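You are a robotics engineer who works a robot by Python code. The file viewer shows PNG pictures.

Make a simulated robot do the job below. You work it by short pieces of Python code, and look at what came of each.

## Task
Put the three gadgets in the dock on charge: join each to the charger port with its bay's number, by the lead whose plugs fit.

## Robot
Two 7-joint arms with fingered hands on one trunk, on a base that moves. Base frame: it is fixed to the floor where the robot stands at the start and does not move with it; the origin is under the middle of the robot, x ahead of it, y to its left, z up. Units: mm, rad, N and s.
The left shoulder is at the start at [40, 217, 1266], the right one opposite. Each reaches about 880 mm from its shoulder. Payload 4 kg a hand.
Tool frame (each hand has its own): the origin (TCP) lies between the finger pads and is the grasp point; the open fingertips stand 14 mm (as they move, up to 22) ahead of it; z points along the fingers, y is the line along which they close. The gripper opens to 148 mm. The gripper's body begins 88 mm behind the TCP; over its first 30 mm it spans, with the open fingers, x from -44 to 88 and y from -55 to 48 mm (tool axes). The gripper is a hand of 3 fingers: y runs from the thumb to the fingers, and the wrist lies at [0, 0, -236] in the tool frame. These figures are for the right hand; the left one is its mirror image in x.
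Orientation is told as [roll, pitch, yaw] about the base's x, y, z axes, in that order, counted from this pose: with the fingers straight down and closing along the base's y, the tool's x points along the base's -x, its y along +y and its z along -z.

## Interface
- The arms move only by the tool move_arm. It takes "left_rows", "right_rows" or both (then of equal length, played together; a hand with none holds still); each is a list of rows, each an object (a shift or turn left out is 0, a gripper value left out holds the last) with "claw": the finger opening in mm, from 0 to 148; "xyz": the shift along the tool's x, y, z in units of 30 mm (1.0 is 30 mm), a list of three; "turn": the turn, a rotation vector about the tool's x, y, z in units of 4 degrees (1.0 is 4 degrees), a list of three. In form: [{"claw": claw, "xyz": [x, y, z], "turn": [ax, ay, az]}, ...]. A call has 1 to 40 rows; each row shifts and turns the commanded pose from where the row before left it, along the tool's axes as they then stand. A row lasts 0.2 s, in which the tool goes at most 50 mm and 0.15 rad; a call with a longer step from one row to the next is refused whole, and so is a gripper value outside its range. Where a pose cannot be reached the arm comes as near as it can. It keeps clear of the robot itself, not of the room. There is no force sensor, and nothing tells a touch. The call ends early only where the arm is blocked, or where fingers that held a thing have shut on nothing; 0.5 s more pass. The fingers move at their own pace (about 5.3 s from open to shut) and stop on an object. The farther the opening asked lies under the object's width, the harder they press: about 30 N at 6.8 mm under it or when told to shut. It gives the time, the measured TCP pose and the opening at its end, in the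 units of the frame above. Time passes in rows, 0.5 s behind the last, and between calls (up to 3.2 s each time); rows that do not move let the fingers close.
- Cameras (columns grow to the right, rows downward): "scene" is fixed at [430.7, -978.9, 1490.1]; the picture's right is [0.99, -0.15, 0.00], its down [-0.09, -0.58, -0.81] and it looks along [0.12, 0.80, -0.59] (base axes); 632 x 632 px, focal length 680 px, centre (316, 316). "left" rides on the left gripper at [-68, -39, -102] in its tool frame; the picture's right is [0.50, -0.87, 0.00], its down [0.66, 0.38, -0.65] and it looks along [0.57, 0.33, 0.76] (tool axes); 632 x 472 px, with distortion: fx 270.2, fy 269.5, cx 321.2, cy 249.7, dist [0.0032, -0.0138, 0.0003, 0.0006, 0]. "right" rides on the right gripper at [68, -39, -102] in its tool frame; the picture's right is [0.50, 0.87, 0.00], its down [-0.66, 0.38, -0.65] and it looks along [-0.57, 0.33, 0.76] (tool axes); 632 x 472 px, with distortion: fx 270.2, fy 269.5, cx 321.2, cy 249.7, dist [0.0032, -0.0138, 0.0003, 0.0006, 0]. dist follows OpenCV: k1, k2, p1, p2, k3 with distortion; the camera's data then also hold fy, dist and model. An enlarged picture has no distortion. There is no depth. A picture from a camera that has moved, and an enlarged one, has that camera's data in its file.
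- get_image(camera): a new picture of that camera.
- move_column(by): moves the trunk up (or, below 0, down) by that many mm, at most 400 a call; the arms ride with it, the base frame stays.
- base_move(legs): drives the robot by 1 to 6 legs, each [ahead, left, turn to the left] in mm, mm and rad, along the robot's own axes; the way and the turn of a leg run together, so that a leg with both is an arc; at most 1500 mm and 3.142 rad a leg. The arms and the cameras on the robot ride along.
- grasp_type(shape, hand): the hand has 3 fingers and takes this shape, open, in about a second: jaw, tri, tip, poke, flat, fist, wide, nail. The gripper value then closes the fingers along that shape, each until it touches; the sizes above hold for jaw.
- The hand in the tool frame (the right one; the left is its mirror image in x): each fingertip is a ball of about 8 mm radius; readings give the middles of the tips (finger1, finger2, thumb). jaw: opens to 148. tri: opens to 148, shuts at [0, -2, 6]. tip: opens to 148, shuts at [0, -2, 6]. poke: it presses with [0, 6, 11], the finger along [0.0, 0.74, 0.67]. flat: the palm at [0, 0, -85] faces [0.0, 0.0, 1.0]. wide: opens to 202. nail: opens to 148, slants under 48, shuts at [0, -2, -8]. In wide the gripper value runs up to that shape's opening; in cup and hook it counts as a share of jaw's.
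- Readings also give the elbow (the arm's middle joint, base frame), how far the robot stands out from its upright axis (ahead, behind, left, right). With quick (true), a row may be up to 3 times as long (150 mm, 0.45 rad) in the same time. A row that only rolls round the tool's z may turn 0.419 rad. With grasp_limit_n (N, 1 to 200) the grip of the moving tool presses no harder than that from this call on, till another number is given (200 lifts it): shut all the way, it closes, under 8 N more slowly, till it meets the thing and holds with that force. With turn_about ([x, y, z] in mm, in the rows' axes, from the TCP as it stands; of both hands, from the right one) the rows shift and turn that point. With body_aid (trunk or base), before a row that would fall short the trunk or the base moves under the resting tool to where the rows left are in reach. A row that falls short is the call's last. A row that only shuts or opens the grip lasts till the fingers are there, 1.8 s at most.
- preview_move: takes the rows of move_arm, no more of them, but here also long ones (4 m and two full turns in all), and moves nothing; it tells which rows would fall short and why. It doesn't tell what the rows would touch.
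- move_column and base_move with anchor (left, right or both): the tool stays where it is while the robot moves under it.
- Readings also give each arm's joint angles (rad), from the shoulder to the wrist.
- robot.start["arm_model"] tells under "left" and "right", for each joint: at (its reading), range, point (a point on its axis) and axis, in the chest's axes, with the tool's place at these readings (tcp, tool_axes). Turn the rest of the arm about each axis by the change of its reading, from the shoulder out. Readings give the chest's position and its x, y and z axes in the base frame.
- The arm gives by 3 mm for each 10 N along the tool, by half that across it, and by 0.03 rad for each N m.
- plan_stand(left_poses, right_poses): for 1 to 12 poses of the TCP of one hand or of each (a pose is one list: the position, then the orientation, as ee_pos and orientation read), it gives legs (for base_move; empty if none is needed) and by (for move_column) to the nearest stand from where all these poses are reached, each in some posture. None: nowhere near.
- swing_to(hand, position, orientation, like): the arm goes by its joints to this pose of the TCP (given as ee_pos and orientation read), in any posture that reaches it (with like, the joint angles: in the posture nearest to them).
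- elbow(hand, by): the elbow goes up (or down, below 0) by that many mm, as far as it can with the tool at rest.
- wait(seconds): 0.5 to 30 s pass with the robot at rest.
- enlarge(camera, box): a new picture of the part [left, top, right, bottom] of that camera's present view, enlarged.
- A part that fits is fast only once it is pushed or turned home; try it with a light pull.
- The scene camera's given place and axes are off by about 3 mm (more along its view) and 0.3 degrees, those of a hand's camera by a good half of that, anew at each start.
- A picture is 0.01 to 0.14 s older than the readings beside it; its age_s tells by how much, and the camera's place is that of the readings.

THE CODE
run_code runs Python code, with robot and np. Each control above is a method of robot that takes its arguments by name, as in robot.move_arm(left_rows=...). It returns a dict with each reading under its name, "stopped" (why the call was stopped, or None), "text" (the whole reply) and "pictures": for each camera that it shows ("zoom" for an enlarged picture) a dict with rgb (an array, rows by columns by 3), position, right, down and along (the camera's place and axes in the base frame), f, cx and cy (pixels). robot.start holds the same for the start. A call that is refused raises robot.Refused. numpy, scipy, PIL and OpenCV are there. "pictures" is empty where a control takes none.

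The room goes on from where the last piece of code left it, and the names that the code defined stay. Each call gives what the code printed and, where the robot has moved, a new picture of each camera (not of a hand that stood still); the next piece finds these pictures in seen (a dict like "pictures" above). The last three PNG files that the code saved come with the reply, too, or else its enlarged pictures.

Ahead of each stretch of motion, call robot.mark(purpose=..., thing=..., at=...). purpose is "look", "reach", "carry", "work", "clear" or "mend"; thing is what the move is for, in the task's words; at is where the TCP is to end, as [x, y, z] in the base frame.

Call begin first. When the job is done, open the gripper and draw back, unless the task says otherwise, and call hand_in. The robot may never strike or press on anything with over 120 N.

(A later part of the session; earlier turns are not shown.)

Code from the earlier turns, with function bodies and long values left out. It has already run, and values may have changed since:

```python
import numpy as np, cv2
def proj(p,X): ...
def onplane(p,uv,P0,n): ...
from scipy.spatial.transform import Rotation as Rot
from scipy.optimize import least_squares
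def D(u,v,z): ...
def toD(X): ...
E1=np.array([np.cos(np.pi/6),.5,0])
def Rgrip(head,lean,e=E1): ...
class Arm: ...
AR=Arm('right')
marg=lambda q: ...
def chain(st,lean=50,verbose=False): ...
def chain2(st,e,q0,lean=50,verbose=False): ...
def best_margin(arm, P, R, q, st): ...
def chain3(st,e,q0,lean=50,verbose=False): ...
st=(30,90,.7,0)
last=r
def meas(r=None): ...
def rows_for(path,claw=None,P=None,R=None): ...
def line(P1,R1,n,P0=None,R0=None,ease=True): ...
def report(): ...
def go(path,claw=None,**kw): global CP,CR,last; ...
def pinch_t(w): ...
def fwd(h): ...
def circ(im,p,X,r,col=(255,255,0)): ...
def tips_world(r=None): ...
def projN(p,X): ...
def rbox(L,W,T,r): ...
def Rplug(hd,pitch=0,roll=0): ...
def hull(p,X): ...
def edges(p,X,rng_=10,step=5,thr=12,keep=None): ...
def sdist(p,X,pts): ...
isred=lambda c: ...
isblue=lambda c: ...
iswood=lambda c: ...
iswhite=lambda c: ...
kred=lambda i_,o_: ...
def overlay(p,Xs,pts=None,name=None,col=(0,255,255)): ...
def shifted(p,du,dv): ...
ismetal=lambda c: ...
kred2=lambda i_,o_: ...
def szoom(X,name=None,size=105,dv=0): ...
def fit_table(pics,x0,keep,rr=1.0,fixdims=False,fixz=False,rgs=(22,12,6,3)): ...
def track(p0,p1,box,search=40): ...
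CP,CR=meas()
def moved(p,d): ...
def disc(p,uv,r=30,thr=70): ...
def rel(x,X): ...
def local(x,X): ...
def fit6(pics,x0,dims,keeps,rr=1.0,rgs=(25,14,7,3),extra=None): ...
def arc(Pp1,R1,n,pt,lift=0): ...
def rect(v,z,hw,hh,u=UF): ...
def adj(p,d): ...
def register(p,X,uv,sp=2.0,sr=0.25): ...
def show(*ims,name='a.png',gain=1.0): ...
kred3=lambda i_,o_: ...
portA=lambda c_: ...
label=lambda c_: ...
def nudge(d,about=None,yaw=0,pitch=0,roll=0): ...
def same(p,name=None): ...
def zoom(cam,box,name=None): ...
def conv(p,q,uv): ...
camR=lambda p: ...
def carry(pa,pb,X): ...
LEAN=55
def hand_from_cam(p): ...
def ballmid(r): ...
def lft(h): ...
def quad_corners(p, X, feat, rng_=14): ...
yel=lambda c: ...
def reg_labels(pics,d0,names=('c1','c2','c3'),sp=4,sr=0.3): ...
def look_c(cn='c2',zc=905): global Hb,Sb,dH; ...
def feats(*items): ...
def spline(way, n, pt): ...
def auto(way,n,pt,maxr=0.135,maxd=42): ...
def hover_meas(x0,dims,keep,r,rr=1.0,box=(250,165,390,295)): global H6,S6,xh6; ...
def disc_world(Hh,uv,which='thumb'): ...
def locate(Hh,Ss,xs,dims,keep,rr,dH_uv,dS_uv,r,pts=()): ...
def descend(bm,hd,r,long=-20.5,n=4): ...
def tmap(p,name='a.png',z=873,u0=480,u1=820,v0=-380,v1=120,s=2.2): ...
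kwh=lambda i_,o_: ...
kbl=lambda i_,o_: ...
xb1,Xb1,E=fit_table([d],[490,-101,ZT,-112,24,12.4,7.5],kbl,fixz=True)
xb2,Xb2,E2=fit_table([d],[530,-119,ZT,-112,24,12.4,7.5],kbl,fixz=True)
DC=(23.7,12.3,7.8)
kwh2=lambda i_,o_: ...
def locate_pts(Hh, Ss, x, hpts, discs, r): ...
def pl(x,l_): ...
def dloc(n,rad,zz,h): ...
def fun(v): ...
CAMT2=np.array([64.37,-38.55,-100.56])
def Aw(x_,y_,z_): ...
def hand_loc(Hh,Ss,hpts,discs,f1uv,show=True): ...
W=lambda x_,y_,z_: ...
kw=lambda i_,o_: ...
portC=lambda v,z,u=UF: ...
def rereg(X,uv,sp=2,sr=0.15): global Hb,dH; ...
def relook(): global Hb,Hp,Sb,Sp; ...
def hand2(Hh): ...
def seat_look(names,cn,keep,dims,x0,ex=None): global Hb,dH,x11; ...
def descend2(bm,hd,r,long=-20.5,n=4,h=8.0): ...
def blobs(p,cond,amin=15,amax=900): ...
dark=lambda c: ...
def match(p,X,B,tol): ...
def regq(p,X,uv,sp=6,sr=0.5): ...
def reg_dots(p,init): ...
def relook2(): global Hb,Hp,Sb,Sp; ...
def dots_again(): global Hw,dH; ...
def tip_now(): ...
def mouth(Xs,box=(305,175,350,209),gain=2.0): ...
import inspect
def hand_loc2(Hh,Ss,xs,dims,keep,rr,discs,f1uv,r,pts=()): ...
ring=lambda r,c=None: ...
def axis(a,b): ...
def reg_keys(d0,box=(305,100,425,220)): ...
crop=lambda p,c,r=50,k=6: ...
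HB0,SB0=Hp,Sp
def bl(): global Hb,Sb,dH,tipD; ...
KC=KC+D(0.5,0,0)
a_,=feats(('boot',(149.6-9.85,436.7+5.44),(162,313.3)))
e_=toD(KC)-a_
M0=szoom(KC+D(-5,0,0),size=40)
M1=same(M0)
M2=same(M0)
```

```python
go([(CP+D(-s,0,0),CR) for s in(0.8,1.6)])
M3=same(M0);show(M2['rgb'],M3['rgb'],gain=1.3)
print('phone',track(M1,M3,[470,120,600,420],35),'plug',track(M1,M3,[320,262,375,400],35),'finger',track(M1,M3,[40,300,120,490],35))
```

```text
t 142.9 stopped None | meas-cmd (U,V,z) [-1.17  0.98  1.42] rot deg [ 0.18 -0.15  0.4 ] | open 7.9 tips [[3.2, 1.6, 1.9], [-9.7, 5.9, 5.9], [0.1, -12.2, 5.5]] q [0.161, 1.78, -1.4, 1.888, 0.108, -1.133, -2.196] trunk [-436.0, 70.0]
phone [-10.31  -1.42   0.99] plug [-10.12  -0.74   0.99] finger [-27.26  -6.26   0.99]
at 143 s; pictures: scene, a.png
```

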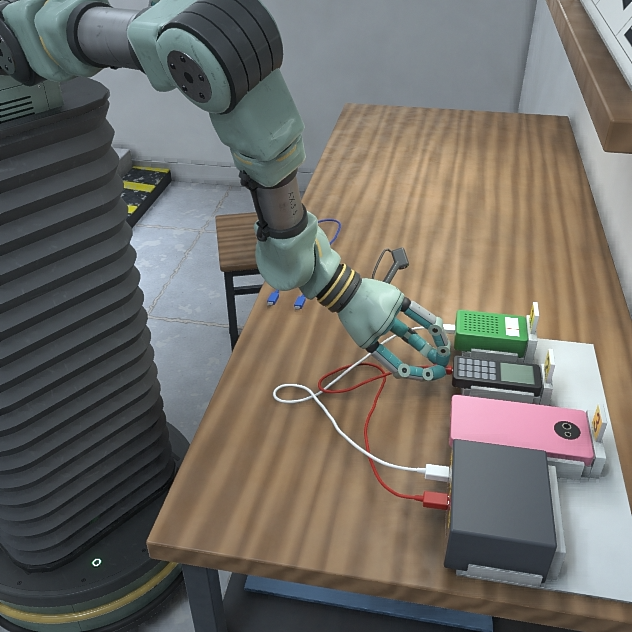

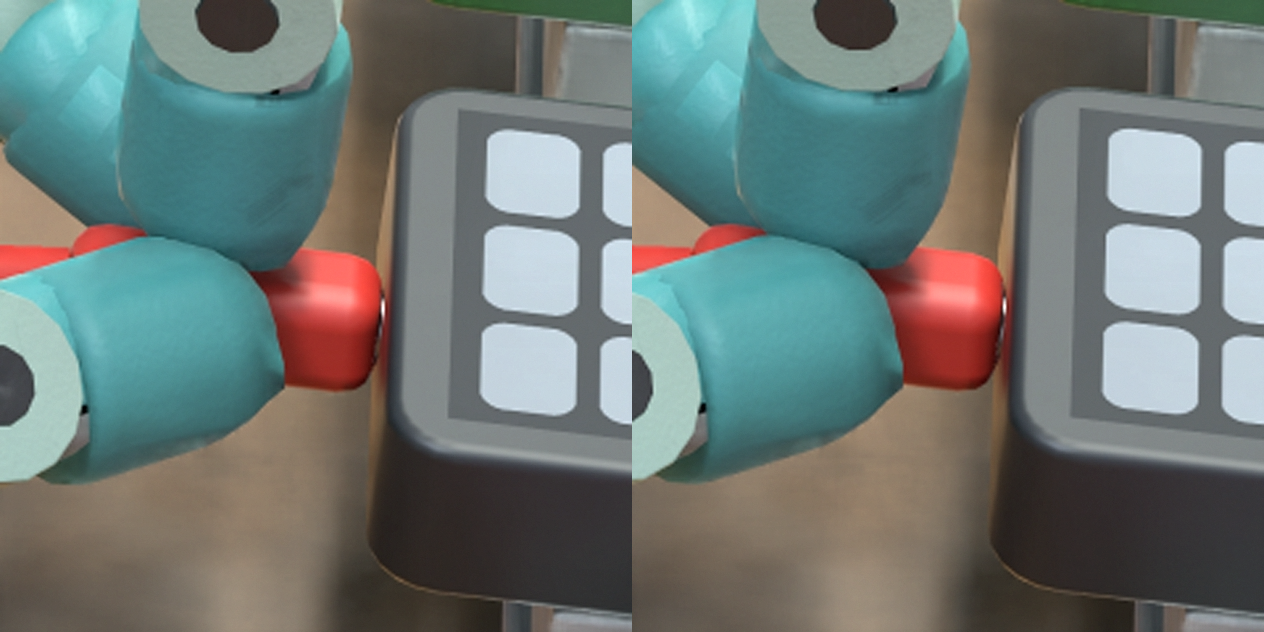

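```python
robot.mark(purpose='clear',thing='red lead, round plug in the bay 2 gadget',at=(CP+D(-15,0,21)).tolist())
go([(CP+D(0,0,0),CR),(CP+D(-0.5,0,0.5),CR),(CP+D(-3,0,4),CR),(CP+D(-9,0,12),CR),(CP+D(-15,0,21),CR)],claw=21.5,grasp_limit_n=5)
M4=same(M0,'a.png');print('phone',track(M1,M4,[470,120,600,420],35),'plug',track(M1,M4,[320,262,375,400],35))
Sx=szoom((np.array(xb1[:3])+xb2[:3])/2-12*fwd(xb1[3])+[0,0,10],'b.png')
xb1,X1_,E_=fit_table([Sx],[*xb1[:4],*DC],kbl,fixdims=True,fixz=True);xb2,X2_,E_=fit_table([Sx],[*xb2[:4],*DC],kbl,fixdims=True,fixz=True);overlay(Sx,[X1_,X2_],name='b.png')
hd=xb1[3];pt=ballmid(19);Rg=Rgrip(hd,LEAN,E1)
Pm=np.array(xb1[:3])-20.5*fwd(hd)+[0,0,25]+D(-2,-3,0);P0=CP+CR@pt
path=auto([(0.2,P0+D(-35,22,35),Rgrip(-38,LEAN,E1)),(0.8,Pm+D(15,-5,35),Rgrip(hd+4,LEAN,E1)),(1,Pm,Rg)],9,pt)
print(len(path),robot.preview_move(right_rows=rows_for(path))['text'])
print([ (j['range']) for j in robot.start['arm_model']['right']['joints']] if 'joints' in robot.start['arm_model']['right'] else robot.start['arm_model']['right'])
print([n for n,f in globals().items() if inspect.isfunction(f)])
```

```text
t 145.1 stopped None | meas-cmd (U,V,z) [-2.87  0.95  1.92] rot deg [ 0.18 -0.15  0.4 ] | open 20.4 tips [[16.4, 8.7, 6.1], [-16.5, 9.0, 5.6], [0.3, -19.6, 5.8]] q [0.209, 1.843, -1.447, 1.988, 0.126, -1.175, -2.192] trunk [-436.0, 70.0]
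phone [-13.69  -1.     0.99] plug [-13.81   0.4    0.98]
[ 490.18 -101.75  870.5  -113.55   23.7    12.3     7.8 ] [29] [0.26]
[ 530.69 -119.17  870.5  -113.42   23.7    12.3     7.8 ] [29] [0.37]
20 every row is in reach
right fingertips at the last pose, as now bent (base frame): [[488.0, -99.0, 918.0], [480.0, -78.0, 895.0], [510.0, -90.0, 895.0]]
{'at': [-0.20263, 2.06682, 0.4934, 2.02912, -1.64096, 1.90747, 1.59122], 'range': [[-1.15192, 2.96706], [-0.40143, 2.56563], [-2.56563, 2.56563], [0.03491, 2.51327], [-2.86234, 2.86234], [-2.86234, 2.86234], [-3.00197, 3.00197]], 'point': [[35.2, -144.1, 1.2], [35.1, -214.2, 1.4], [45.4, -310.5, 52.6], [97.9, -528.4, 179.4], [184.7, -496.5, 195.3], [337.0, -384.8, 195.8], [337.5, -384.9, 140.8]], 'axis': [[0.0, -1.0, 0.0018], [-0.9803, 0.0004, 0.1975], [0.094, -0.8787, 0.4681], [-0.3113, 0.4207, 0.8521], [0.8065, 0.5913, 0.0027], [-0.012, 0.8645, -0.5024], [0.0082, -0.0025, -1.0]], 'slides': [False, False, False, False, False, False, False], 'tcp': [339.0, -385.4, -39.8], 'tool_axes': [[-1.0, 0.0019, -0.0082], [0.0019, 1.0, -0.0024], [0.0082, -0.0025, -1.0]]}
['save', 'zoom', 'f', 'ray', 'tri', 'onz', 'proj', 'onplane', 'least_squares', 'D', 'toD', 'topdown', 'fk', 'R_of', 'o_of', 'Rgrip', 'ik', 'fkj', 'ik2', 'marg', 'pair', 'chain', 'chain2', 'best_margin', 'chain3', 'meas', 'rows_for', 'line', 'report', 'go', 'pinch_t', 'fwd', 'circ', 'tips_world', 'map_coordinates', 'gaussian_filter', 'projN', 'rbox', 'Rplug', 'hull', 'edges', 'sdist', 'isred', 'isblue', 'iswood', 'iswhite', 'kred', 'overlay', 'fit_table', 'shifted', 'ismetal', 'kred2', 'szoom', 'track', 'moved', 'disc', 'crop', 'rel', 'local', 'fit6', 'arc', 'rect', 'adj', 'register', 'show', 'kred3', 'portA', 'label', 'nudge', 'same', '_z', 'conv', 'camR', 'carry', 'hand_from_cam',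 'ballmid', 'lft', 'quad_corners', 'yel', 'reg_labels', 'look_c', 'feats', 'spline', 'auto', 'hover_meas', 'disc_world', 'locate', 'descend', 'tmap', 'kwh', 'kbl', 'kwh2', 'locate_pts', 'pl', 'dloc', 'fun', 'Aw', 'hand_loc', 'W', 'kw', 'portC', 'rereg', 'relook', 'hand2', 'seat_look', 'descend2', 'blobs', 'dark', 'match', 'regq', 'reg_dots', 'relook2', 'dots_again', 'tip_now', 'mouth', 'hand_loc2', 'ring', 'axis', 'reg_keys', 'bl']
at 145 s; pictures: scene, right, a.png, b.png
```

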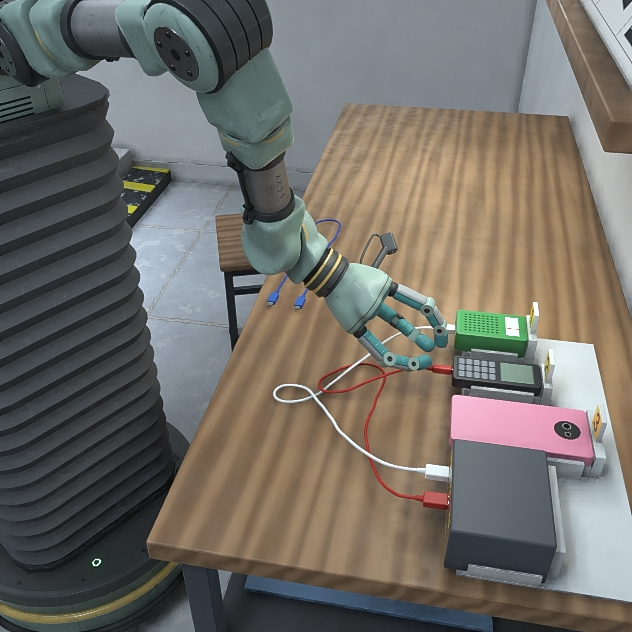

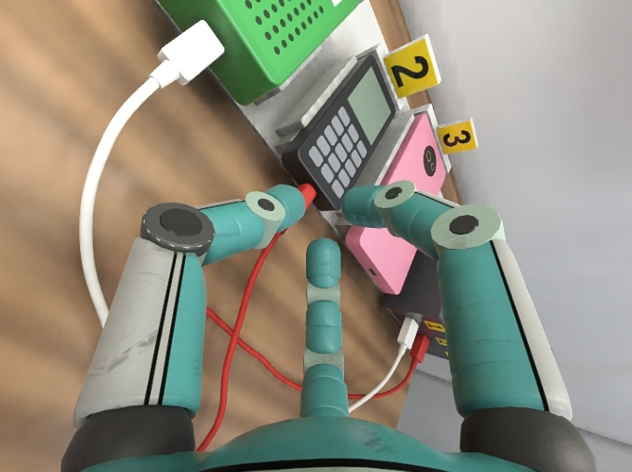

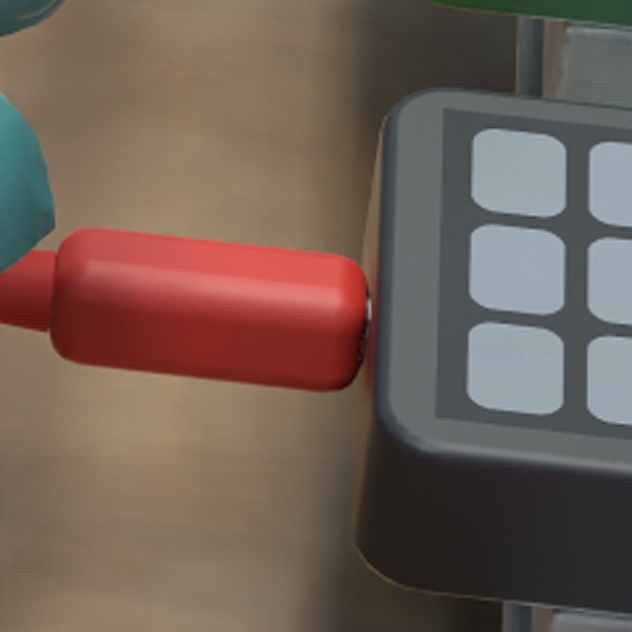

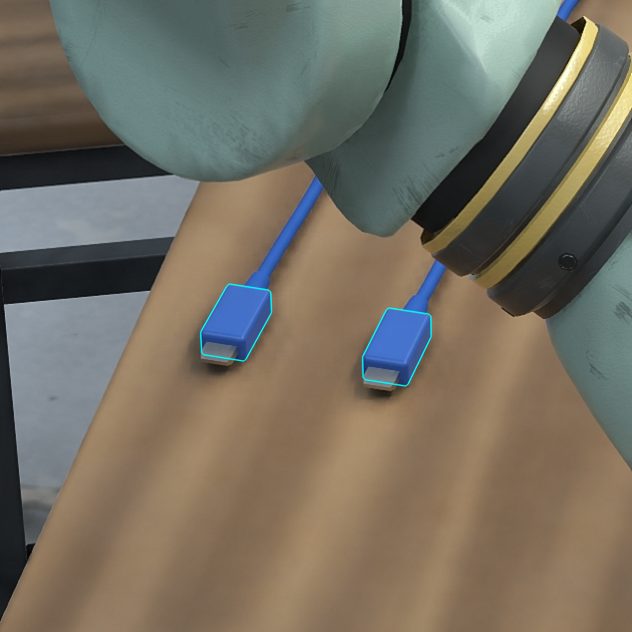

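```python
pt2=ballmid(13);R2=Rgrip(-21,LEAN,E1)
ext=[(Pm+[0,0,-17]-Rg@pt,Rg),(Pm+D(10,-5,40)-Rg@pt,Rg),(D(600,-10,990)-Rgrip(-70,LEAN,E1)@pt2,Rgrip(-70,LEAN,E1)),(D(700,-150,970)-R2@pt2,R2),(D(743,-178,905)-R2@pt2,R2),(D(763,-178,905)-R2@pt2,R2)]
r=robot.preview_move(right_rows=rows_for(path+ext));print(r['text']);print({k:v for k,v in r.items() if k not in('pictures','text')})
print({k:v for k,v in last.items() if k not in('pictures','text')})
```

```text
right hand would fall short: row 24 (row 24: joint 3, 6 at its end (1 is at the shoulder); short by 173.0 mm and 0.855 rad; another posture of the arm reaches the last pose; with body_aid the robot looks for a place from which the rows are in reach)
right fingertips at the last pose, as now bent (base frame): [[677.0, -420.0, 926.0], [656.0, -429.0, 903.0], [668.0, -399.0, 903.0]]
{'stopped': None, 'right hand would fall short': 'row 24 (row 24: joint 3, 6 at its end (1 is at the shoulder); short by 173.0 mm and 0.855 rad; another posture of the arm reaches the last pose; with body_aid the robot looks for a place from which the rows are in reach)', 'right fingertips at the last pose, as now bent (base frame)': [[677.0, -420.0, 926.0], [656.0, -429.0, 903.0], [668.0, -399.0, 903.0]]}
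{'stopped': None, 'clock': 145.1, 'left_ee_pos': [408.1, 384.1, 1181.6], 'left_orientation': [0.001, 0.001, 0.685], 'left_opening': 147.7, 'left_shape': 'jaw', 'left_fingertips': [[-71.6, 40.9, 6.2], [71.5, 41.5, 5.3], [-0.2, -81.8, 6.0]], 'left_joint angles': [1.878, 0.162, -1.492, 1.585, -1.972, 2.084, -0.824], 'left_elbow': [186.9, 553.1, 1374.5], 'right_ee_pos': [673.6, -321.0, 935.2], 'right_orientation': [0.632, 0.801, -2.745], 'right_opening': 20.4, 'right_shape': 'jaw', 'right_fingertips': [[16.4, 8.7, 6.1], [-16.5, 9.0, 5.6], [0.3, -19.6, 5.8]], 'right_joint angles': [0.209, 1.843, -1.447, 1.988, 0.126, -1.175, -2.192], 'right_elbow': [428.6, -310.2, 1333.7], "right joints allow a turn about the tool's z of": [6.283, -1.745], 'trunk travel left (down, up)': [-436.0, 70.0], 'robot x, y, heading': [41.7, 116.6, 0.684], 'stands out': [547.0, 276.0, 301.0, 767.0], 'chest position': [45.1, 118.6, 1263.9], 'chest axes': [[0.775, 0.632, -0.0032], [-0.632, 0.775, 0.0023], [0.0039, 0.0002, 1.0]]}
at 145 s; pictures: scene
```

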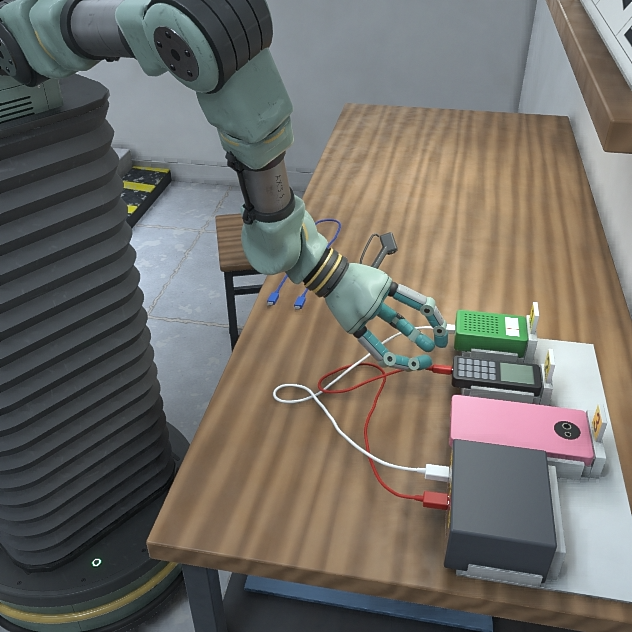

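```python
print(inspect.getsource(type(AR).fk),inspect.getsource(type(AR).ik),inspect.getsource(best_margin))
q0=np.array(last['right_joint angles'])
try:
    print(st)
except Exception as e: print(e)
```

```text
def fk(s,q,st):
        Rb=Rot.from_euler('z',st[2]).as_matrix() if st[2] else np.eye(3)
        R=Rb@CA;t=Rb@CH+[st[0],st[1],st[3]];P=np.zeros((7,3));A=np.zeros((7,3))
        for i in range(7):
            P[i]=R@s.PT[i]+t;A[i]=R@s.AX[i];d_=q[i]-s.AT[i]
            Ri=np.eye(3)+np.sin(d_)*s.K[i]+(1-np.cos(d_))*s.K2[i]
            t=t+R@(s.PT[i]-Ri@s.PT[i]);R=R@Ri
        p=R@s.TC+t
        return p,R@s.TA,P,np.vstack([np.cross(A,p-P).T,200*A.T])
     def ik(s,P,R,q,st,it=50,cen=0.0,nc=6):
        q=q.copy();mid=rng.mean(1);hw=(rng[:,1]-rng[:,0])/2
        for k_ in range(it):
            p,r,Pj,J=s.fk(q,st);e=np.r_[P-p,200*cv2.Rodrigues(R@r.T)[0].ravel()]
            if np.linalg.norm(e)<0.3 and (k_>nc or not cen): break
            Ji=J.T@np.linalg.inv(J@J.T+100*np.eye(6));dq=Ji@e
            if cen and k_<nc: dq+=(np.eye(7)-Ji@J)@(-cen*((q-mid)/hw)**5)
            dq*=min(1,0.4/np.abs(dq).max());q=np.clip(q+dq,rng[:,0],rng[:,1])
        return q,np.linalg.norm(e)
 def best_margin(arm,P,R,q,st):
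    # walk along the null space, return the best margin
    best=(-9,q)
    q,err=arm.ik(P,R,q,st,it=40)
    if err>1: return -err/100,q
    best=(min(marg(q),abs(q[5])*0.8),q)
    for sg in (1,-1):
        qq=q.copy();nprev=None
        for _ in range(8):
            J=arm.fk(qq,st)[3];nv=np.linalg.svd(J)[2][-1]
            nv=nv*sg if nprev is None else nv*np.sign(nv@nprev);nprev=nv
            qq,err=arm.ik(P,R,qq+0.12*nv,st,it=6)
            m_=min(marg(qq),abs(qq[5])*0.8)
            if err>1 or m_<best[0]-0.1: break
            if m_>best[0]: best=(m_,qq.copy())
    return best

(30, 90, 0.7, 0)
at 145 s; pictures: none, as the robot has not moved
```

```python
st=(41.7,116.6,0.684,0);print(AR.fk(q0,st)[0],CP)
def trace(path,q,st,cen=0.3,every=3):
    for k,(P,R) in enumerate(path):
        q,e=AR.ik(P,R,q,st,cen=cen,nc=3)
        if k%every==every-1 or k==len(path)-1: print(k,q,round(e,1),AR.fk(q,st)[2][3])
    return q
qe=trace(path,q0,st)
def manifold(P,R,q,st,n=14):
    for sg in(1,-1):
        qq=q.copy();npv=None
        for _ in range(n):
            nv=np.linalg.svd(AR.fk(qq,st)[3])[2][-1];nv=nv*sg if npv is None else nv*np.sign(nv@npv);npv=nv
            qq,e=AR.ik(P,R,qq+0.25*nv,st,it=10)
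            if e>1: break
            print(sg,qq,AR.fk(qq,st)[2][3])
manifold(*path[-1],qe,st)
def pv(p):
    t=robot.preview_move(right_rows=rows_for(p))['text'].split('\n')[0];return t[:200]
sub=path[1::2]
print(pv(sub+sub[::-1][1:]))
print(pv(path+path[::-1][1:]))
```

```text
[ 671.35 -320.73  940.07] [ 676.   -322.83  933.28]
2 [ 0.07  1.88 -1.19  2.13  0.51 -1.38 -2.2 ] 0.0 [ 438.86 -297.62 1352.2 ]
5 [ 0.04  1.76 -0.93  2.22  1.03 -1.86 -2.05] 0.0 [ 452.02 -295.75 1312.01]
8 [ 0.6   1.45 -1.18  2.19  2.04 -2.86 -1.24] 0.3 [ 475.33 -271.57 1215.84]
11 [ 1.59  1.18 -2.25  2.05  2.34 -2.53 -0.98] 0.0 [ 541.69 -178.85 1251.85]
14 [ 1.6   1.06 -2.28  1.94  2.48 -2.33 -0.92] 0.0 [ 558.37 -136.41 1253.38]
17 [ 1.52  1.03 -2.23  1.89  2.49 -2.28 -0.89] 0.0 [ 560.12 -127.47 1237.62]
19 [ 1.43  1.02 -2.17  1.84  2.46 -2.25 -0.9 ] 0.0 [ 559.3  -123.58 1220.02]
1 [ 1.33  1.05 -2.02  1.84  2.51 -2.38 -0.81] [ 553.45 -134.94 1204.8 ]
1 [ 1.23  1.07 -1.88  1.84  2.57 -2.51 -0.71] [ 547.58 -143.85 1190.81]
1 [ 1.13  1.08 -1.75  1.84  2.65 -2.65 -0.6 ] [ 542.   -150.66 1178.36]
1 [ 1.05  1.08 -1.64  1.84  2.75 -2.79 -0.48] [ 537.13 -155.58 1168.03]
1 [ 1.02  1.08 -1.6   1.84  2.8  -2.86 -0.41] [ 535.06 -157.39 1163.74]
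-1 [ 1.52  0.98 -2.32  1.84  2.42 -2.11 -0.99] [ 564.85 -109.3  1236.26]
-1 [ 1.61  0.92 -2.47  1.84  2.39 -1.97 -1.09] [ 569.7   -91.52 1253.18]
-1 [ 1.66  0.88 -2.57  1.84  2.38 -1.87 -1.15] [ 572.32  -77.42 1264.6 ]
every row is in reach
every row is in reach
at 145 s; pictures: scene
```

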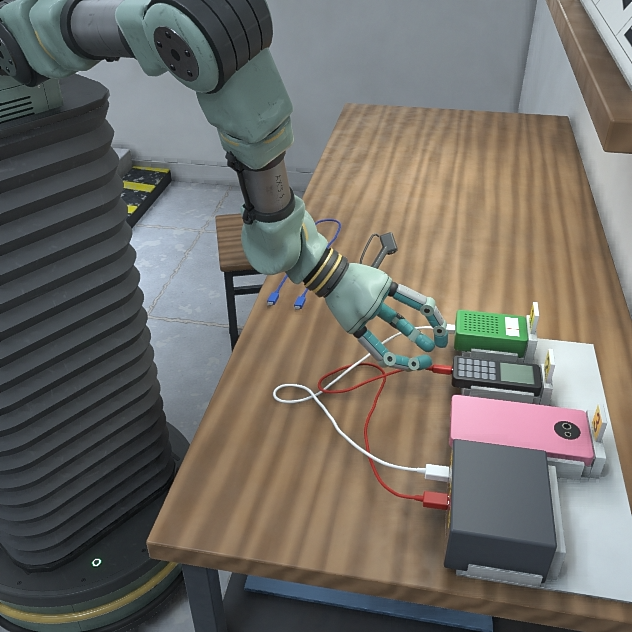

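```python
import time;t0=time.time()
def bm_path(way,q,n=4):
    out=[];P,R=AR.fk(q,st)[:2]
    for (u,v,z,h,l) in way:
        R1=Rgrip(h,l,E1);P1=D(u,v,z)-R1@pt2;rv=Rot.from_matrix(R1@R.T).as_rotvec()
        for s in np.arange(1,n)/n: q,e=AR.ik(P+(P1-P)*s,Rot.from_rotvec(rv*s).as_matrix()@R,q,st,cen=0.3,it=10,nc=3)
        m_,q=best_margin(AR,P1,R1,q,st);P,R=P1,R1;out.append(m_)
    return np.array(out),q
for (u,v,z,l) in [(500,80,920,55),(580,80,920,55),(680,80,920,55),(580,0,920,55),(680,0,920,55),(580,-100,920,55),(680,-100,920,55),(580,0,990,55),(680,0,990,55),(580,0,940,40),(580,0,940,68)]:
    m_,q=bm_path([(u,v,z,h,l) for h in(-25,-40,-55,-70,-85,-100,-113)],q0);print((u,v,z,l),m_,q)
print(time.time()-t0)
```

```text
(500, 80, 920, 55) [-1.16 -0.24  0.06  0.2   0.35  0.4   0.35] [ 1.51  1.03 -2.22  1.88  2.51 -2.28 -0.89]
(580, 80, 920, 55) [0.03 0.11 0.23 0.31 0.38 0.42 0.37] [ 1.52  1.05 -2.2   1.61  2.47 -2.35 -1.13]
(680, 80, 920, 55) [0.3  0.38 0.33 0.51 0.49 0.48 0.45] [ 1.4   0.99 -2.05  1.14  2.36 -2.41 -1.5 ]
(580, 0, 920, 55) [ 0.02  0.04 -0.01  0.26  0.37  0.4   0.44] [ 1.43  1.27 -2.1   1.76  2.37 -2.42 -1.11]
(680, 0, 920, 55) [ 0.29  0.33  0.08  0.01 -0.16 -0.41 -0.67] [-1.15  2.31  0.02  1.33  2.41 -1.54 -2.  ]
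(580, -100, 920, 55) [0.11 0.08 0.11 0.2  0.34 0.2  0.17] [-0.99  1.89 -0.03  1.85  2.03 -1.8  -1.51]
(680, -100, 920, 55) [0.37 0.35 0.41 0.52 0.68 0.58 0.6 ] [ 1.23  1.42 -1.88  1.42  2.03 -2.26 -1.68]
(580, 0, 990, 55) [-0.68 -0.46 -0.22  0.01  0.09  0.13  0.17] [ 1.83  1.33 -2.34  1.87  2.66 -2.69 -0.89]
(680, 0, 990, 55) [0.16 0.19 0.3  0.2  0.29 0.29 0.3 ] [ 1.73  1.25 -2.27  1.44  2.43 -2.56 -1.39]
(580, 0, 940, 40) [-0.07  0.01  0.08  0.18  0.31  0.46  0.55] [ 1.53  1.49 -2.    1.93  2.24 -2.31 -1.24]
(580, 0, 940, 68) [0.03 0.07 0.16 0.1  0.09 0.1  0.13] [ 0.4   0.11  0.7   1.65 -0.4  -2.67 -2.87]
0.7677409648895264
at 145 s; pictures: none, as the robot has not moved
```

```python
def with_start(P,R,fn):
    global CP,CR
    a,b=CP,CR;CP,CR=P,R
    try: return fn()
    finally: CP,CR=a,b
RG=lambda h,l=LEAN:Rgrip(h,l,E1)
def outp(u1=680,h1=-65):
    return auto([(0.4,D(u1,-30,945),RG(h1)),(0.65,D(610,55,935),RG(-100)),(0.88,Pm+D(15,-2,20),RG(hd+1)),(1,Pm,Rg)],12,pt)
def back(u1=640,z=935,h2=-62):
    return with_start(Pm+[0,0,-3]-Rg@pt,Rg,lambda:auto([(0.15,Pm+D(35,-4,25),RG(hd+4)),(0.38,D(u1,35,z),RG(-95)),(0.62,D(u1+55,-70,z+5),RG(h2)),(0.87,D(728,-165,922),RG(-27)),(1,D(743,-178,905),RG(-21))],14,pt2))
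po=outp();print(len(po));qe=trace(po,q0,st,every=2);pb=back();print(len(pb));trace(pb,qe,st,every=2)
for a in [(680,-65),(700,-70),(660,-60)]:
    po=outp(*a)
    for b in [(640,935,-62),(620,935,-62),(640,955,-62),(640,935,-72),(640,935,-52)]:
        pb=back(*b);full=(po[::-2][::-1]+pb+[(pb[-1][0]+D(22,0,0),pb[-1][1])]);print(a,b,len(full),pv(full))
```

```text
21
1 [ 0.12  1.83 -1.28  2.03  0.4  -1.3  -2.22] 0.0 [ 438.37 -303.25 1333.  ]
3 [ 0.08  1.8  -1.11  2.09  0.7  -1.51 -2.2 ] 0.0 [ 445.34 -299.45 1323.66]
5 [ 0.09  1.72 -0.95  2.1   1.03 -1.8  -2.12] 0.0 [ 451.82 -297.93 1297.27]
7 [ 0.14  1.58 -0.81  2.08  1.37 -2.19 -1.95] 0.0 [ 458.37 -293.26 1253.27]
9 [ 0.43  1.42 -0.92  1.99  1.91 -2.73 -1.49] 0.1 [ 473.89 -269.87 1202.23]
11 [ 1.28  1.28 -1.83  1.84  2.27 -2.71 -1.17] 0.0 [ 521.89 -211.06 1222.64]
13 [ 1.53  1.15 -2.15  1.75  2.36 -2.48 -1.15] 0.0 [ 547.22 -165.12 1243.14]
15 [ 1.56  1.08 -2.24  1.79  2.45 -2.37 -1.04] 0.0 [ 555.93 -142.82 1247.14]
17 [ 1.53  1.04 -2.23  1.85  2.49 -2.3  -0.94] 0.0 [ 559.08 -131.63 1240.18]
19 [ 1.46  1.03 -2.19  1.85  2.48 -2.26 -0.9 ] 0.0 [ 559.64 -125.7  1227.61]
20 [ 1.43  1.02 -2.17  1.84  2.46 -2.25 -0.9 ] 0.0 [ 559.23 -123.73 1219.83]
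22
1 [ 1.48  1.04 -2.19  1.84  2.48 -2.31 -0.92] 0.0 [ 559.16 -128.73 1231.33]
3 [ 1.53  1.06 -2.22  1.81  2.46 -2.36 -1.  ] 0.0 [ 557.68 -136.36 1241.24]
5 [ 1.55  1.11 -2.21  1.75  2.37 -2.41 -1.15] 0.0 [ 552.07 -153.2  1244.91]
7 [ 1.51  1.19 -2.15  1.73  2.21 -2.45 -1.32] 0.0 [ 540.01 -181.15 1242.22]
9 [ 1.42  1.33 -2.03  1.83  1.98 -2.46 -1.47] 0.0 [ 514.98 -224.93 1237.31]
11 [ 1.2   1.51 -1.85  1.97  1.58 -2.29 -1.79] 0.0 [ 473.93 -277.04 1241.4 ]
13 [ 0.98  1.68 -1.74  2.06  1.14 -1.95 -2.12] 0.0 [ 433.08 -314.97 1268.3 ]
15 [ 0.72  1.82 -1.72  2.07  0.66 -1.5  -2.28] 0.0 [ 404.6  -331.82 1310.45]
17 [ 0.44  1.87 -1.73  1.97  0.17 -1.16 -2.15] 0.0 [ 405.3  -326.14 1338.46]
19 [ 0.26  1.86 -1.72  1.86 -0.13 -1.08 -1.94] 0.0 [ 418.2  -317.49 1337.98]
21 [ 0.13  1.81 -1.67  1.76 -0.26 -1.06 -1.81] 0.0 [ 430.34 -311.4  1324.81]
(680, -65) (640, 935, -62) 34 every row is in reach
(680, -65) (620, 935, -62) 34 every row is in reach
(680, -65) (640, 955, -62) 34 every row is in reach
Traceback (most recent call last):
  File "code141", line 15, in <module>
    pb=back(*b);full=(po[::-2][::-1]+pb+[(pb[-1][0]+D(22,0,0),pb[-1][1])]);print(a,b,len(full),pv(full))
                                                                                               ~~^^^^^^
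  File "code139", line 18, in pv
    t=robot.preview_move(right_rows=rows_for(p))['text'].split('\n')[0];return t[:200]
      ~~~~~~~~~~~~~~~~~~^^^^^^^^^^^^^^^^^^^^^^^^
Refused: the rows must be a list of 1 to 40 entries
at 145 s; pictures: scene
```

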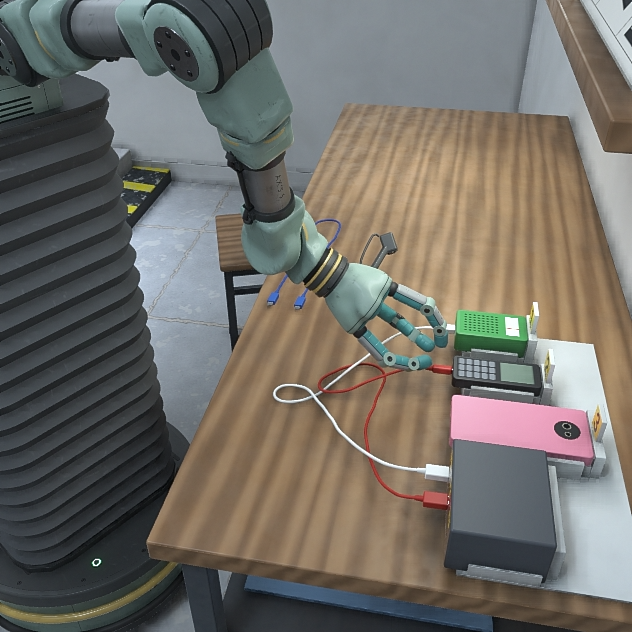

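```python
po=outp();print(pv(po))
robot.mark(purpose='reach',thing='blue lead, first small plug',at=(Pm-Rg@pt+[0,0,-16]).tolist())
go(po)
H6=zoom('right',(250,165,390,295),'a.png');S6=szoom(np.array(xb1[:3])-16*fwd(xb1[3])+[0,0,18],'b.png')
```

```text
every row is in reach
t 149.9 stopped None | meas-cmd (U,V,z) [0.49 1.68 0.08] rot deg [ 0.05 -0.18  0.09] | open 20.4 tips [[16.4, 8.7, 6.1], [-16.5, 9.0, 5.6], [0.3, -19.6, 5.8]] q [1.41, 1.038, -2.121, 1.873, 2.489, -2.309, -0.836] trunk [-436.0, 70.0]
at 150 s; pictures: scene, right, a.png, b.png
```

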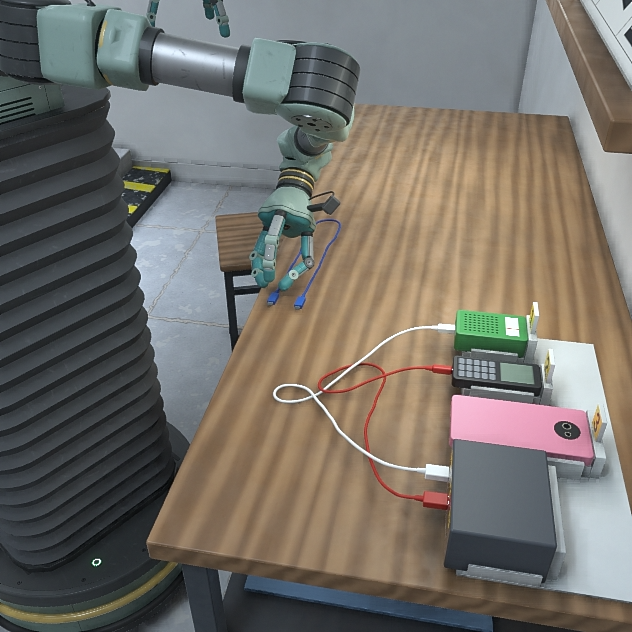

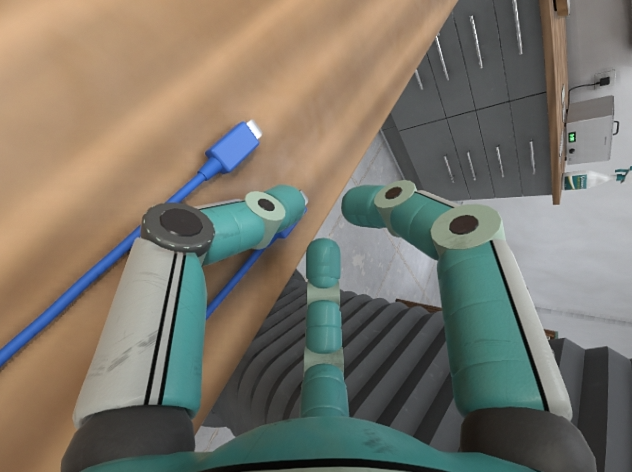

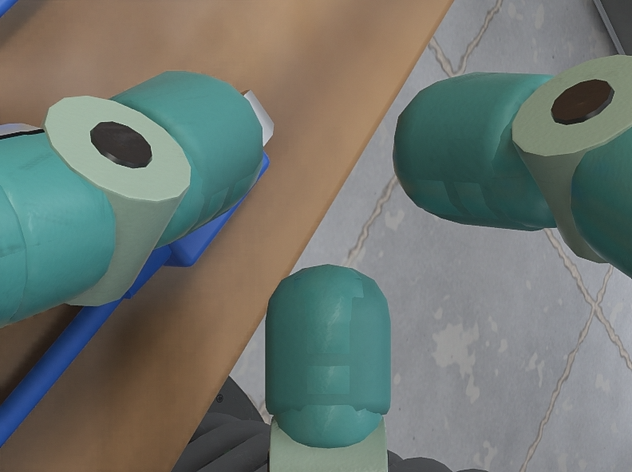

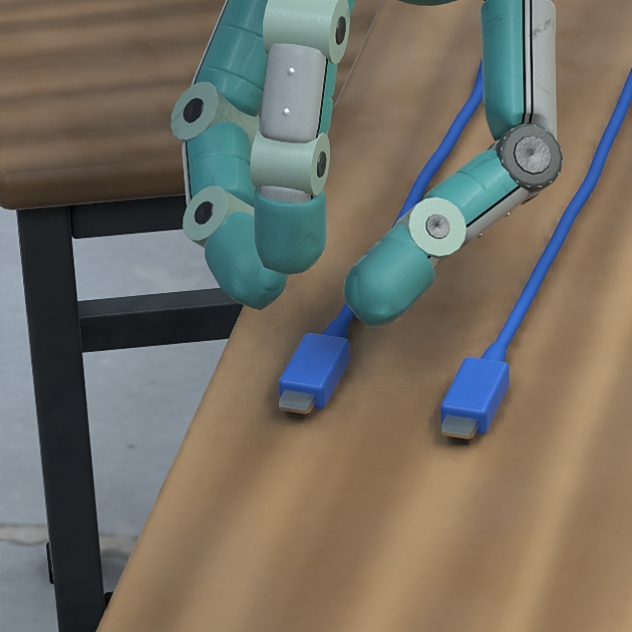

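```python
def hand_loc3(Hs,Ss,xss,dims,keep,rr,discs,f1uv,r,d0=(1.2,1.3,-3.5),rgs=(25,12,5,3)):
    Hh=Hs[0];R=hand_from_cam(Hh)[1];P=Hh['position']-R@CAMT2;n=R@np.array([.5,-.866,0])
    dt=R.T@(onplane(Hh,f1uv,P+8.34*n,n)-P);rad,zz=dt@E1,dt[2]
    Xs=[rbox(*dims,rr)@Rplug(xs[3]).T+np.array([xs[0],xs[1],xs[2]+dims[2]/2]) for xs in xss];d=np.array(d0,float)
    ex=lambda d:np.concatenate([2*(proj(Ss,P+d+R@dloc(n_,rad,zz,8.34))-uv) for n_,uv in discs])
    for rg in rgs:
        E=[edges(moved(h_,d),X,rg,keep=keep) for h_,X in zip(Hs,Xs)]
        d=least_squares(lambda d:np.r_[np.concatenate([sdist(moved(h_,d),X,e) for h_,X,e in zip(Hs,Xs,E) if len(e)]),ex(d)],d,loss='soft_l1',f_scale=max(1,rg/4)).x
    bm=rel(xss[0],P+d+R@ballmid(r));print('d',d,[len(e) for e in E],'res',ex(d)/2,'ball mid',bm,'cmd',rel(xss[0],CP+CR@ballmid(r)));show(*[overlay(moved(h_,d),[X],e) for h_,X,e in zip(Hs,Xs,E)],name='c.png');return bm,d
H6b=zoom('right',(180,100,290,200))
bm,d_=hand_loc3([H6,H6b],S6,[xb1,xb2],DC,kbl,1.0,[('thumb',(438.3,226.3)),('f2',disc(S6,(204,212),22,85))],disc(H6,(583,102),36,80),19)
bm_,_=hand_loc3([H6],S6,[xb1],DC,kbl,1.0,[('thumb',(438.3,226.3)),('f2',disc(S6,(204,212),22,85))],disc(H6,(583,102),36,80),19,d_,(10,5,3))
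bm,d_=hand_loc3([H6,H6b],S6,[xb1,xb2],DC,kbl,1.0,[('thumb',(438.3,226.3)),('f2',disc(S6,(204,212),22,85))],disc(H6,(583,102),36,80),19,d_,(10,5,3))
```

```text
d [-1.51  2.06 -2.73] [25, 95] res [18.26 18.97  3.33 -2.89] ball mid [-21.23  -1.6   25.76] cmd [-17.35  -1.76  25.  ]
d [-2.17  1.68 -3.36] [25] res [15.97 22.01  1.06  0.1 ] ball mid [-20.61  -2.06  25.12] cmd [-17.35  -1.76  25.  ]
d [-1.51  2.06 -2.73] [25, 95] res [18.26 18.99  3.33 -2.87] ball mid [-21.22  -1.6   25.75] cmd [-17.35  -1.76  25.  ]
at 150 s; pictures: c.png
```

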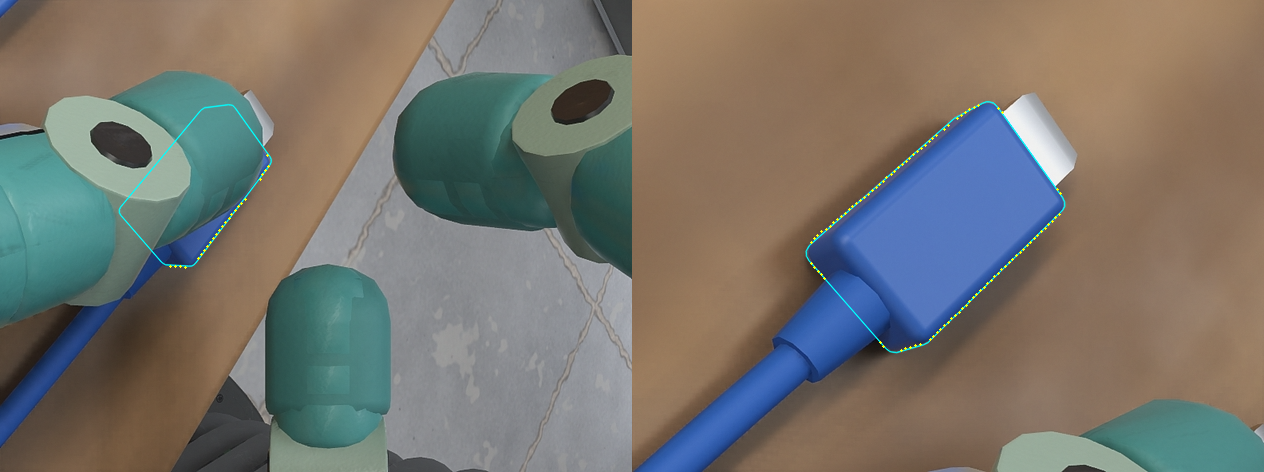

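```python
def hand_loc3(Hs,Ss,xss,dims,keep,rr,discs,f1uv,thuv,r,d0=(1.2,1.3,-3.5),rgs=(25,12,5,3)):
    Hh=Hs[0];R=hand_from_cam(Hh)[1];P=Hh['position']-R@CAMT2;n=R@np.array([.5,-.866,0])
    dt=R.T@(onplane(Hh,f1uv,P+8.34*n,n)-P);rad,zz=dt@E1,dt[2];tt=R.T@(onplane(Hh,thuv,P+8.34*R[:,0],R[:,0])-P)
    loc=lambda n_:tt if n_=='thumb' else dloc(n_,rad,zz,8.34)
    Xs=[rbox(*dims,rr)@Rplug(xs[3]).T+np.array([xs[0],xs[1],xs[2]+dims[2]/2]) for xs in xss];d=np.array(d0,float)
    ex=lambda d:np.concatenate([2*(proj(Ss,P+d+R@loc(n_))-uv) for n_,uv in discs])
    for rg in rgs:
        E=[edges(moved(h_,d),X,rg,keep=keep) for h_,X in zip(Hs,Xs)]
        d=least_squares(lambda d:np.r_[np.concatenate([sdist(moved(h_,d),X,e) for h_,X,e in zip(Hs,Xs,E) if len(e)]),ex(d)],d,loss='soft_l1',f_scale=max(1,rg/4)).x
    bm=rel(xss[0],P+d+R@ballmid(r));print(tt,'d',d,[len(e) for e in E],'res',ex(d)/2,'ball mid',bm,'cmd',rel(xss[0],CP+CR@ballmid(r)));show(*[overlay(moved(h_,d),[X],e) for h_,X,e in zip(Hs,Xs,E)],name='c.png');return bm,d
dsc=[('thumb',(438.3,226.3)),('f2',disc(S6,(204,212),22,85)),('f1',disc(S6,(322,164),16,85))]
bm,d_=hand_loc3([H6,H6b],S6,[xb1,xb2],DC,kbl,1.0,dsc,disc(H6,(583,102),36,80),disc(H6,(121,145),40,80),19,d_,(10,5,3))
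bm_,_=hand_loc3([H6],S6,[xb1],DC,kbl,1.0,dsc,disc(H6,(583,102),36,80),disc(H6,(121,145),40,80),19,d_,(10,5,3))
```

```text
[  8.34 -29.47 -13.82] d [-1.61  1.96 -3.  ] [25, 93] res [ 1.69 -0.47  3.01 -1.78  2.84 -1.73] ball mid [-21.08  -1.65  25.49] cmd [-17.35  -1.76  25.  ]
[  8.34 -29.47 -13.82] d [-2.14  1.69 -3.32] [25] res [-0.14  1.28  1.19 -0.06  0.94  0.07] ball mid [-20.63  -2.03  25.17] cmd [-17.35  -1.76  25.  ]
at 150 s; pictures: c.png
```

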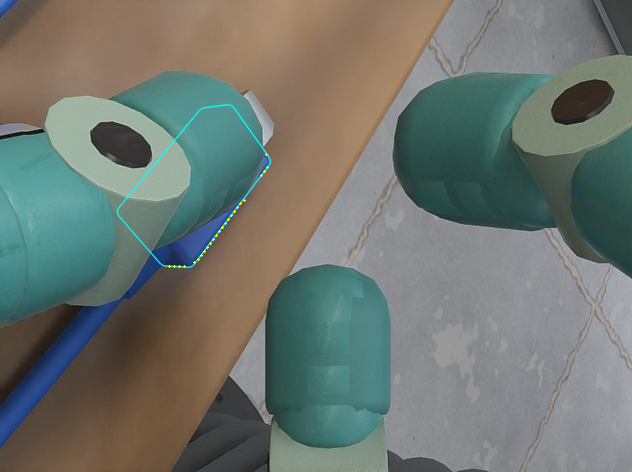

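```python
descend2(np.array([-20.7,-2.0,25.2]),xb1[3],19,long=-19.7,n=4,h=8.2)
H7=same(H6,'a.png');S7=same(S6,'b.png')
t_=track(S6,S7,[405,195,470,260],80);print(t_)
dsc2=[(n_,np.array(u_)+t_[:2]) for n_,u_ in dsc]
bm,d_=hand_loc3([H7],S7,[xb1],DC,kbl,1.0,dsc2,disc(H7,(583,102),36,80),disc(H7,(121,145),40,80),19,d_)
```

```text
t 151.1 stopped None | meas-cmd (U,V,z) [-1.76  1.35  0.58] rot deg [ 0.05 -0.18  0.09] | open 20.4 tips [[16.4, 8.7, 6.1], [-16.5, 9.0, 5.6], [0.3, -19.6, 5.8]] q [1.354, 1.025, -2.096, 1.834, 2.442, -2.279, -0.871] trunk [-436.0, 70.0]
[ 3.92 54.54  0.91]
[  8.34 -29.47 -13.82] d [-0.89  2.3  -3.46] [41] res [-0.01  0.44  3.14 -1.43  2.43  1.46] ball mid [-20.33  -1.16   8.66] cmd [-16.35   0.24   8.  ]
at 151 s; pictures: scene, right, a.png, b.png, c.png
```

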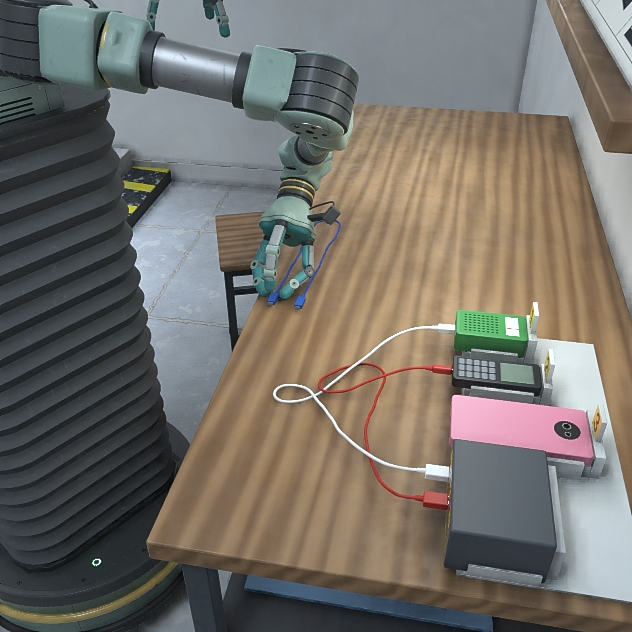

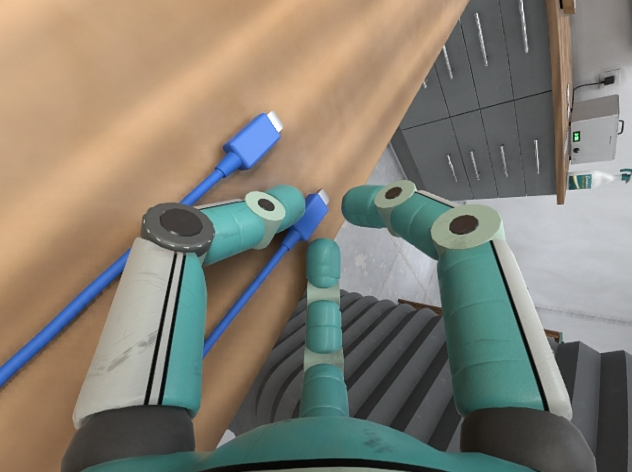

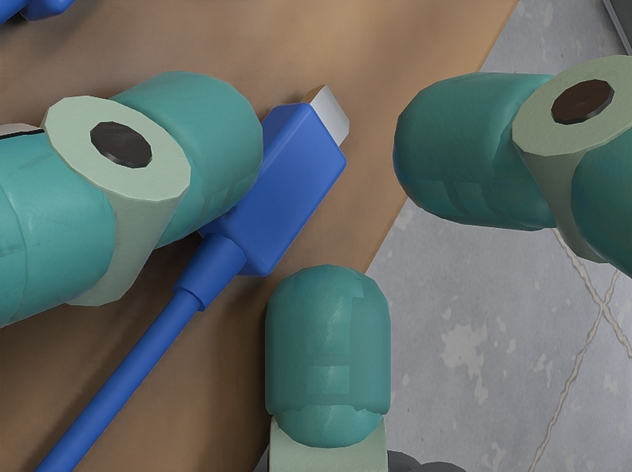

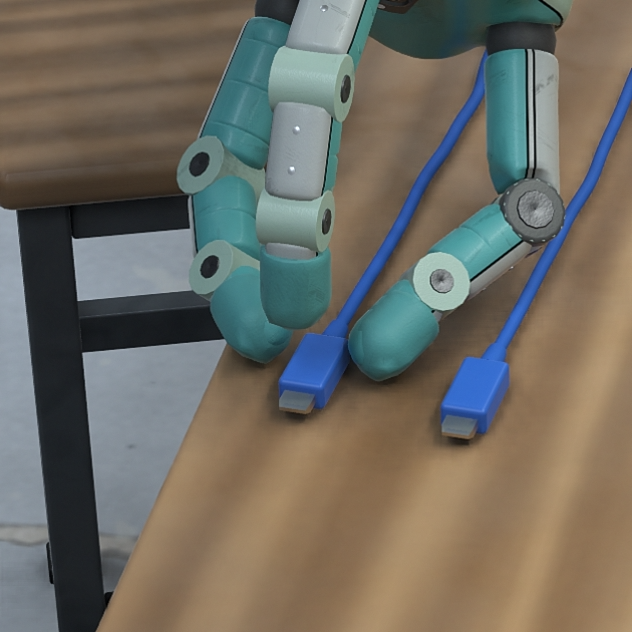

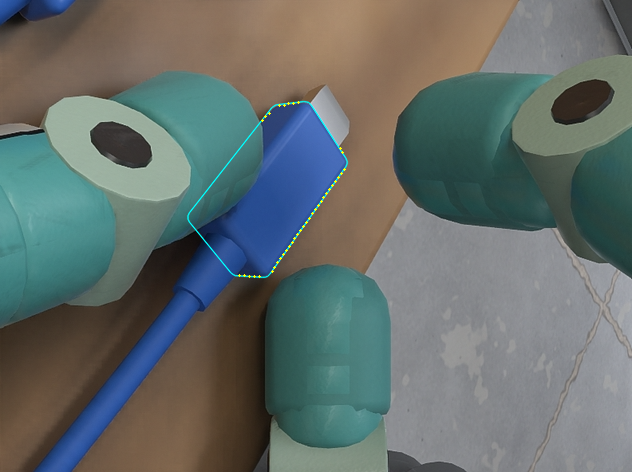

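```python
hd=xb1[3]
go([(CP+[0,0,-2.2*s]+min(1,1.6*s)*(1.0*lft(hd)+0.6*fwd(hd)),CR) for s in(.5,.9,1,1,1)],claw=4,grasp_limit_n=5)
H8=same(H6,'a.png');S8=same(S6,'b.png')
```

```text
t 152.6 stopped None | meas-cmd (U,V,z) [-1.74  2.89  0.58] rot deg [ 0.19 -0.16  0.17] | open 9.4 tips [[7.4, 4.0, 3.7], [-12.2, 9.2, 5.8], [-0.3, -12.5, 6.1]] q [1.347, 1.025, -2.093, 1.829, 2.436, -2.276, -0.876] trunk [-436.0, 70.0]
at 153 s; pictures: scene, right, a.png, b.png
```

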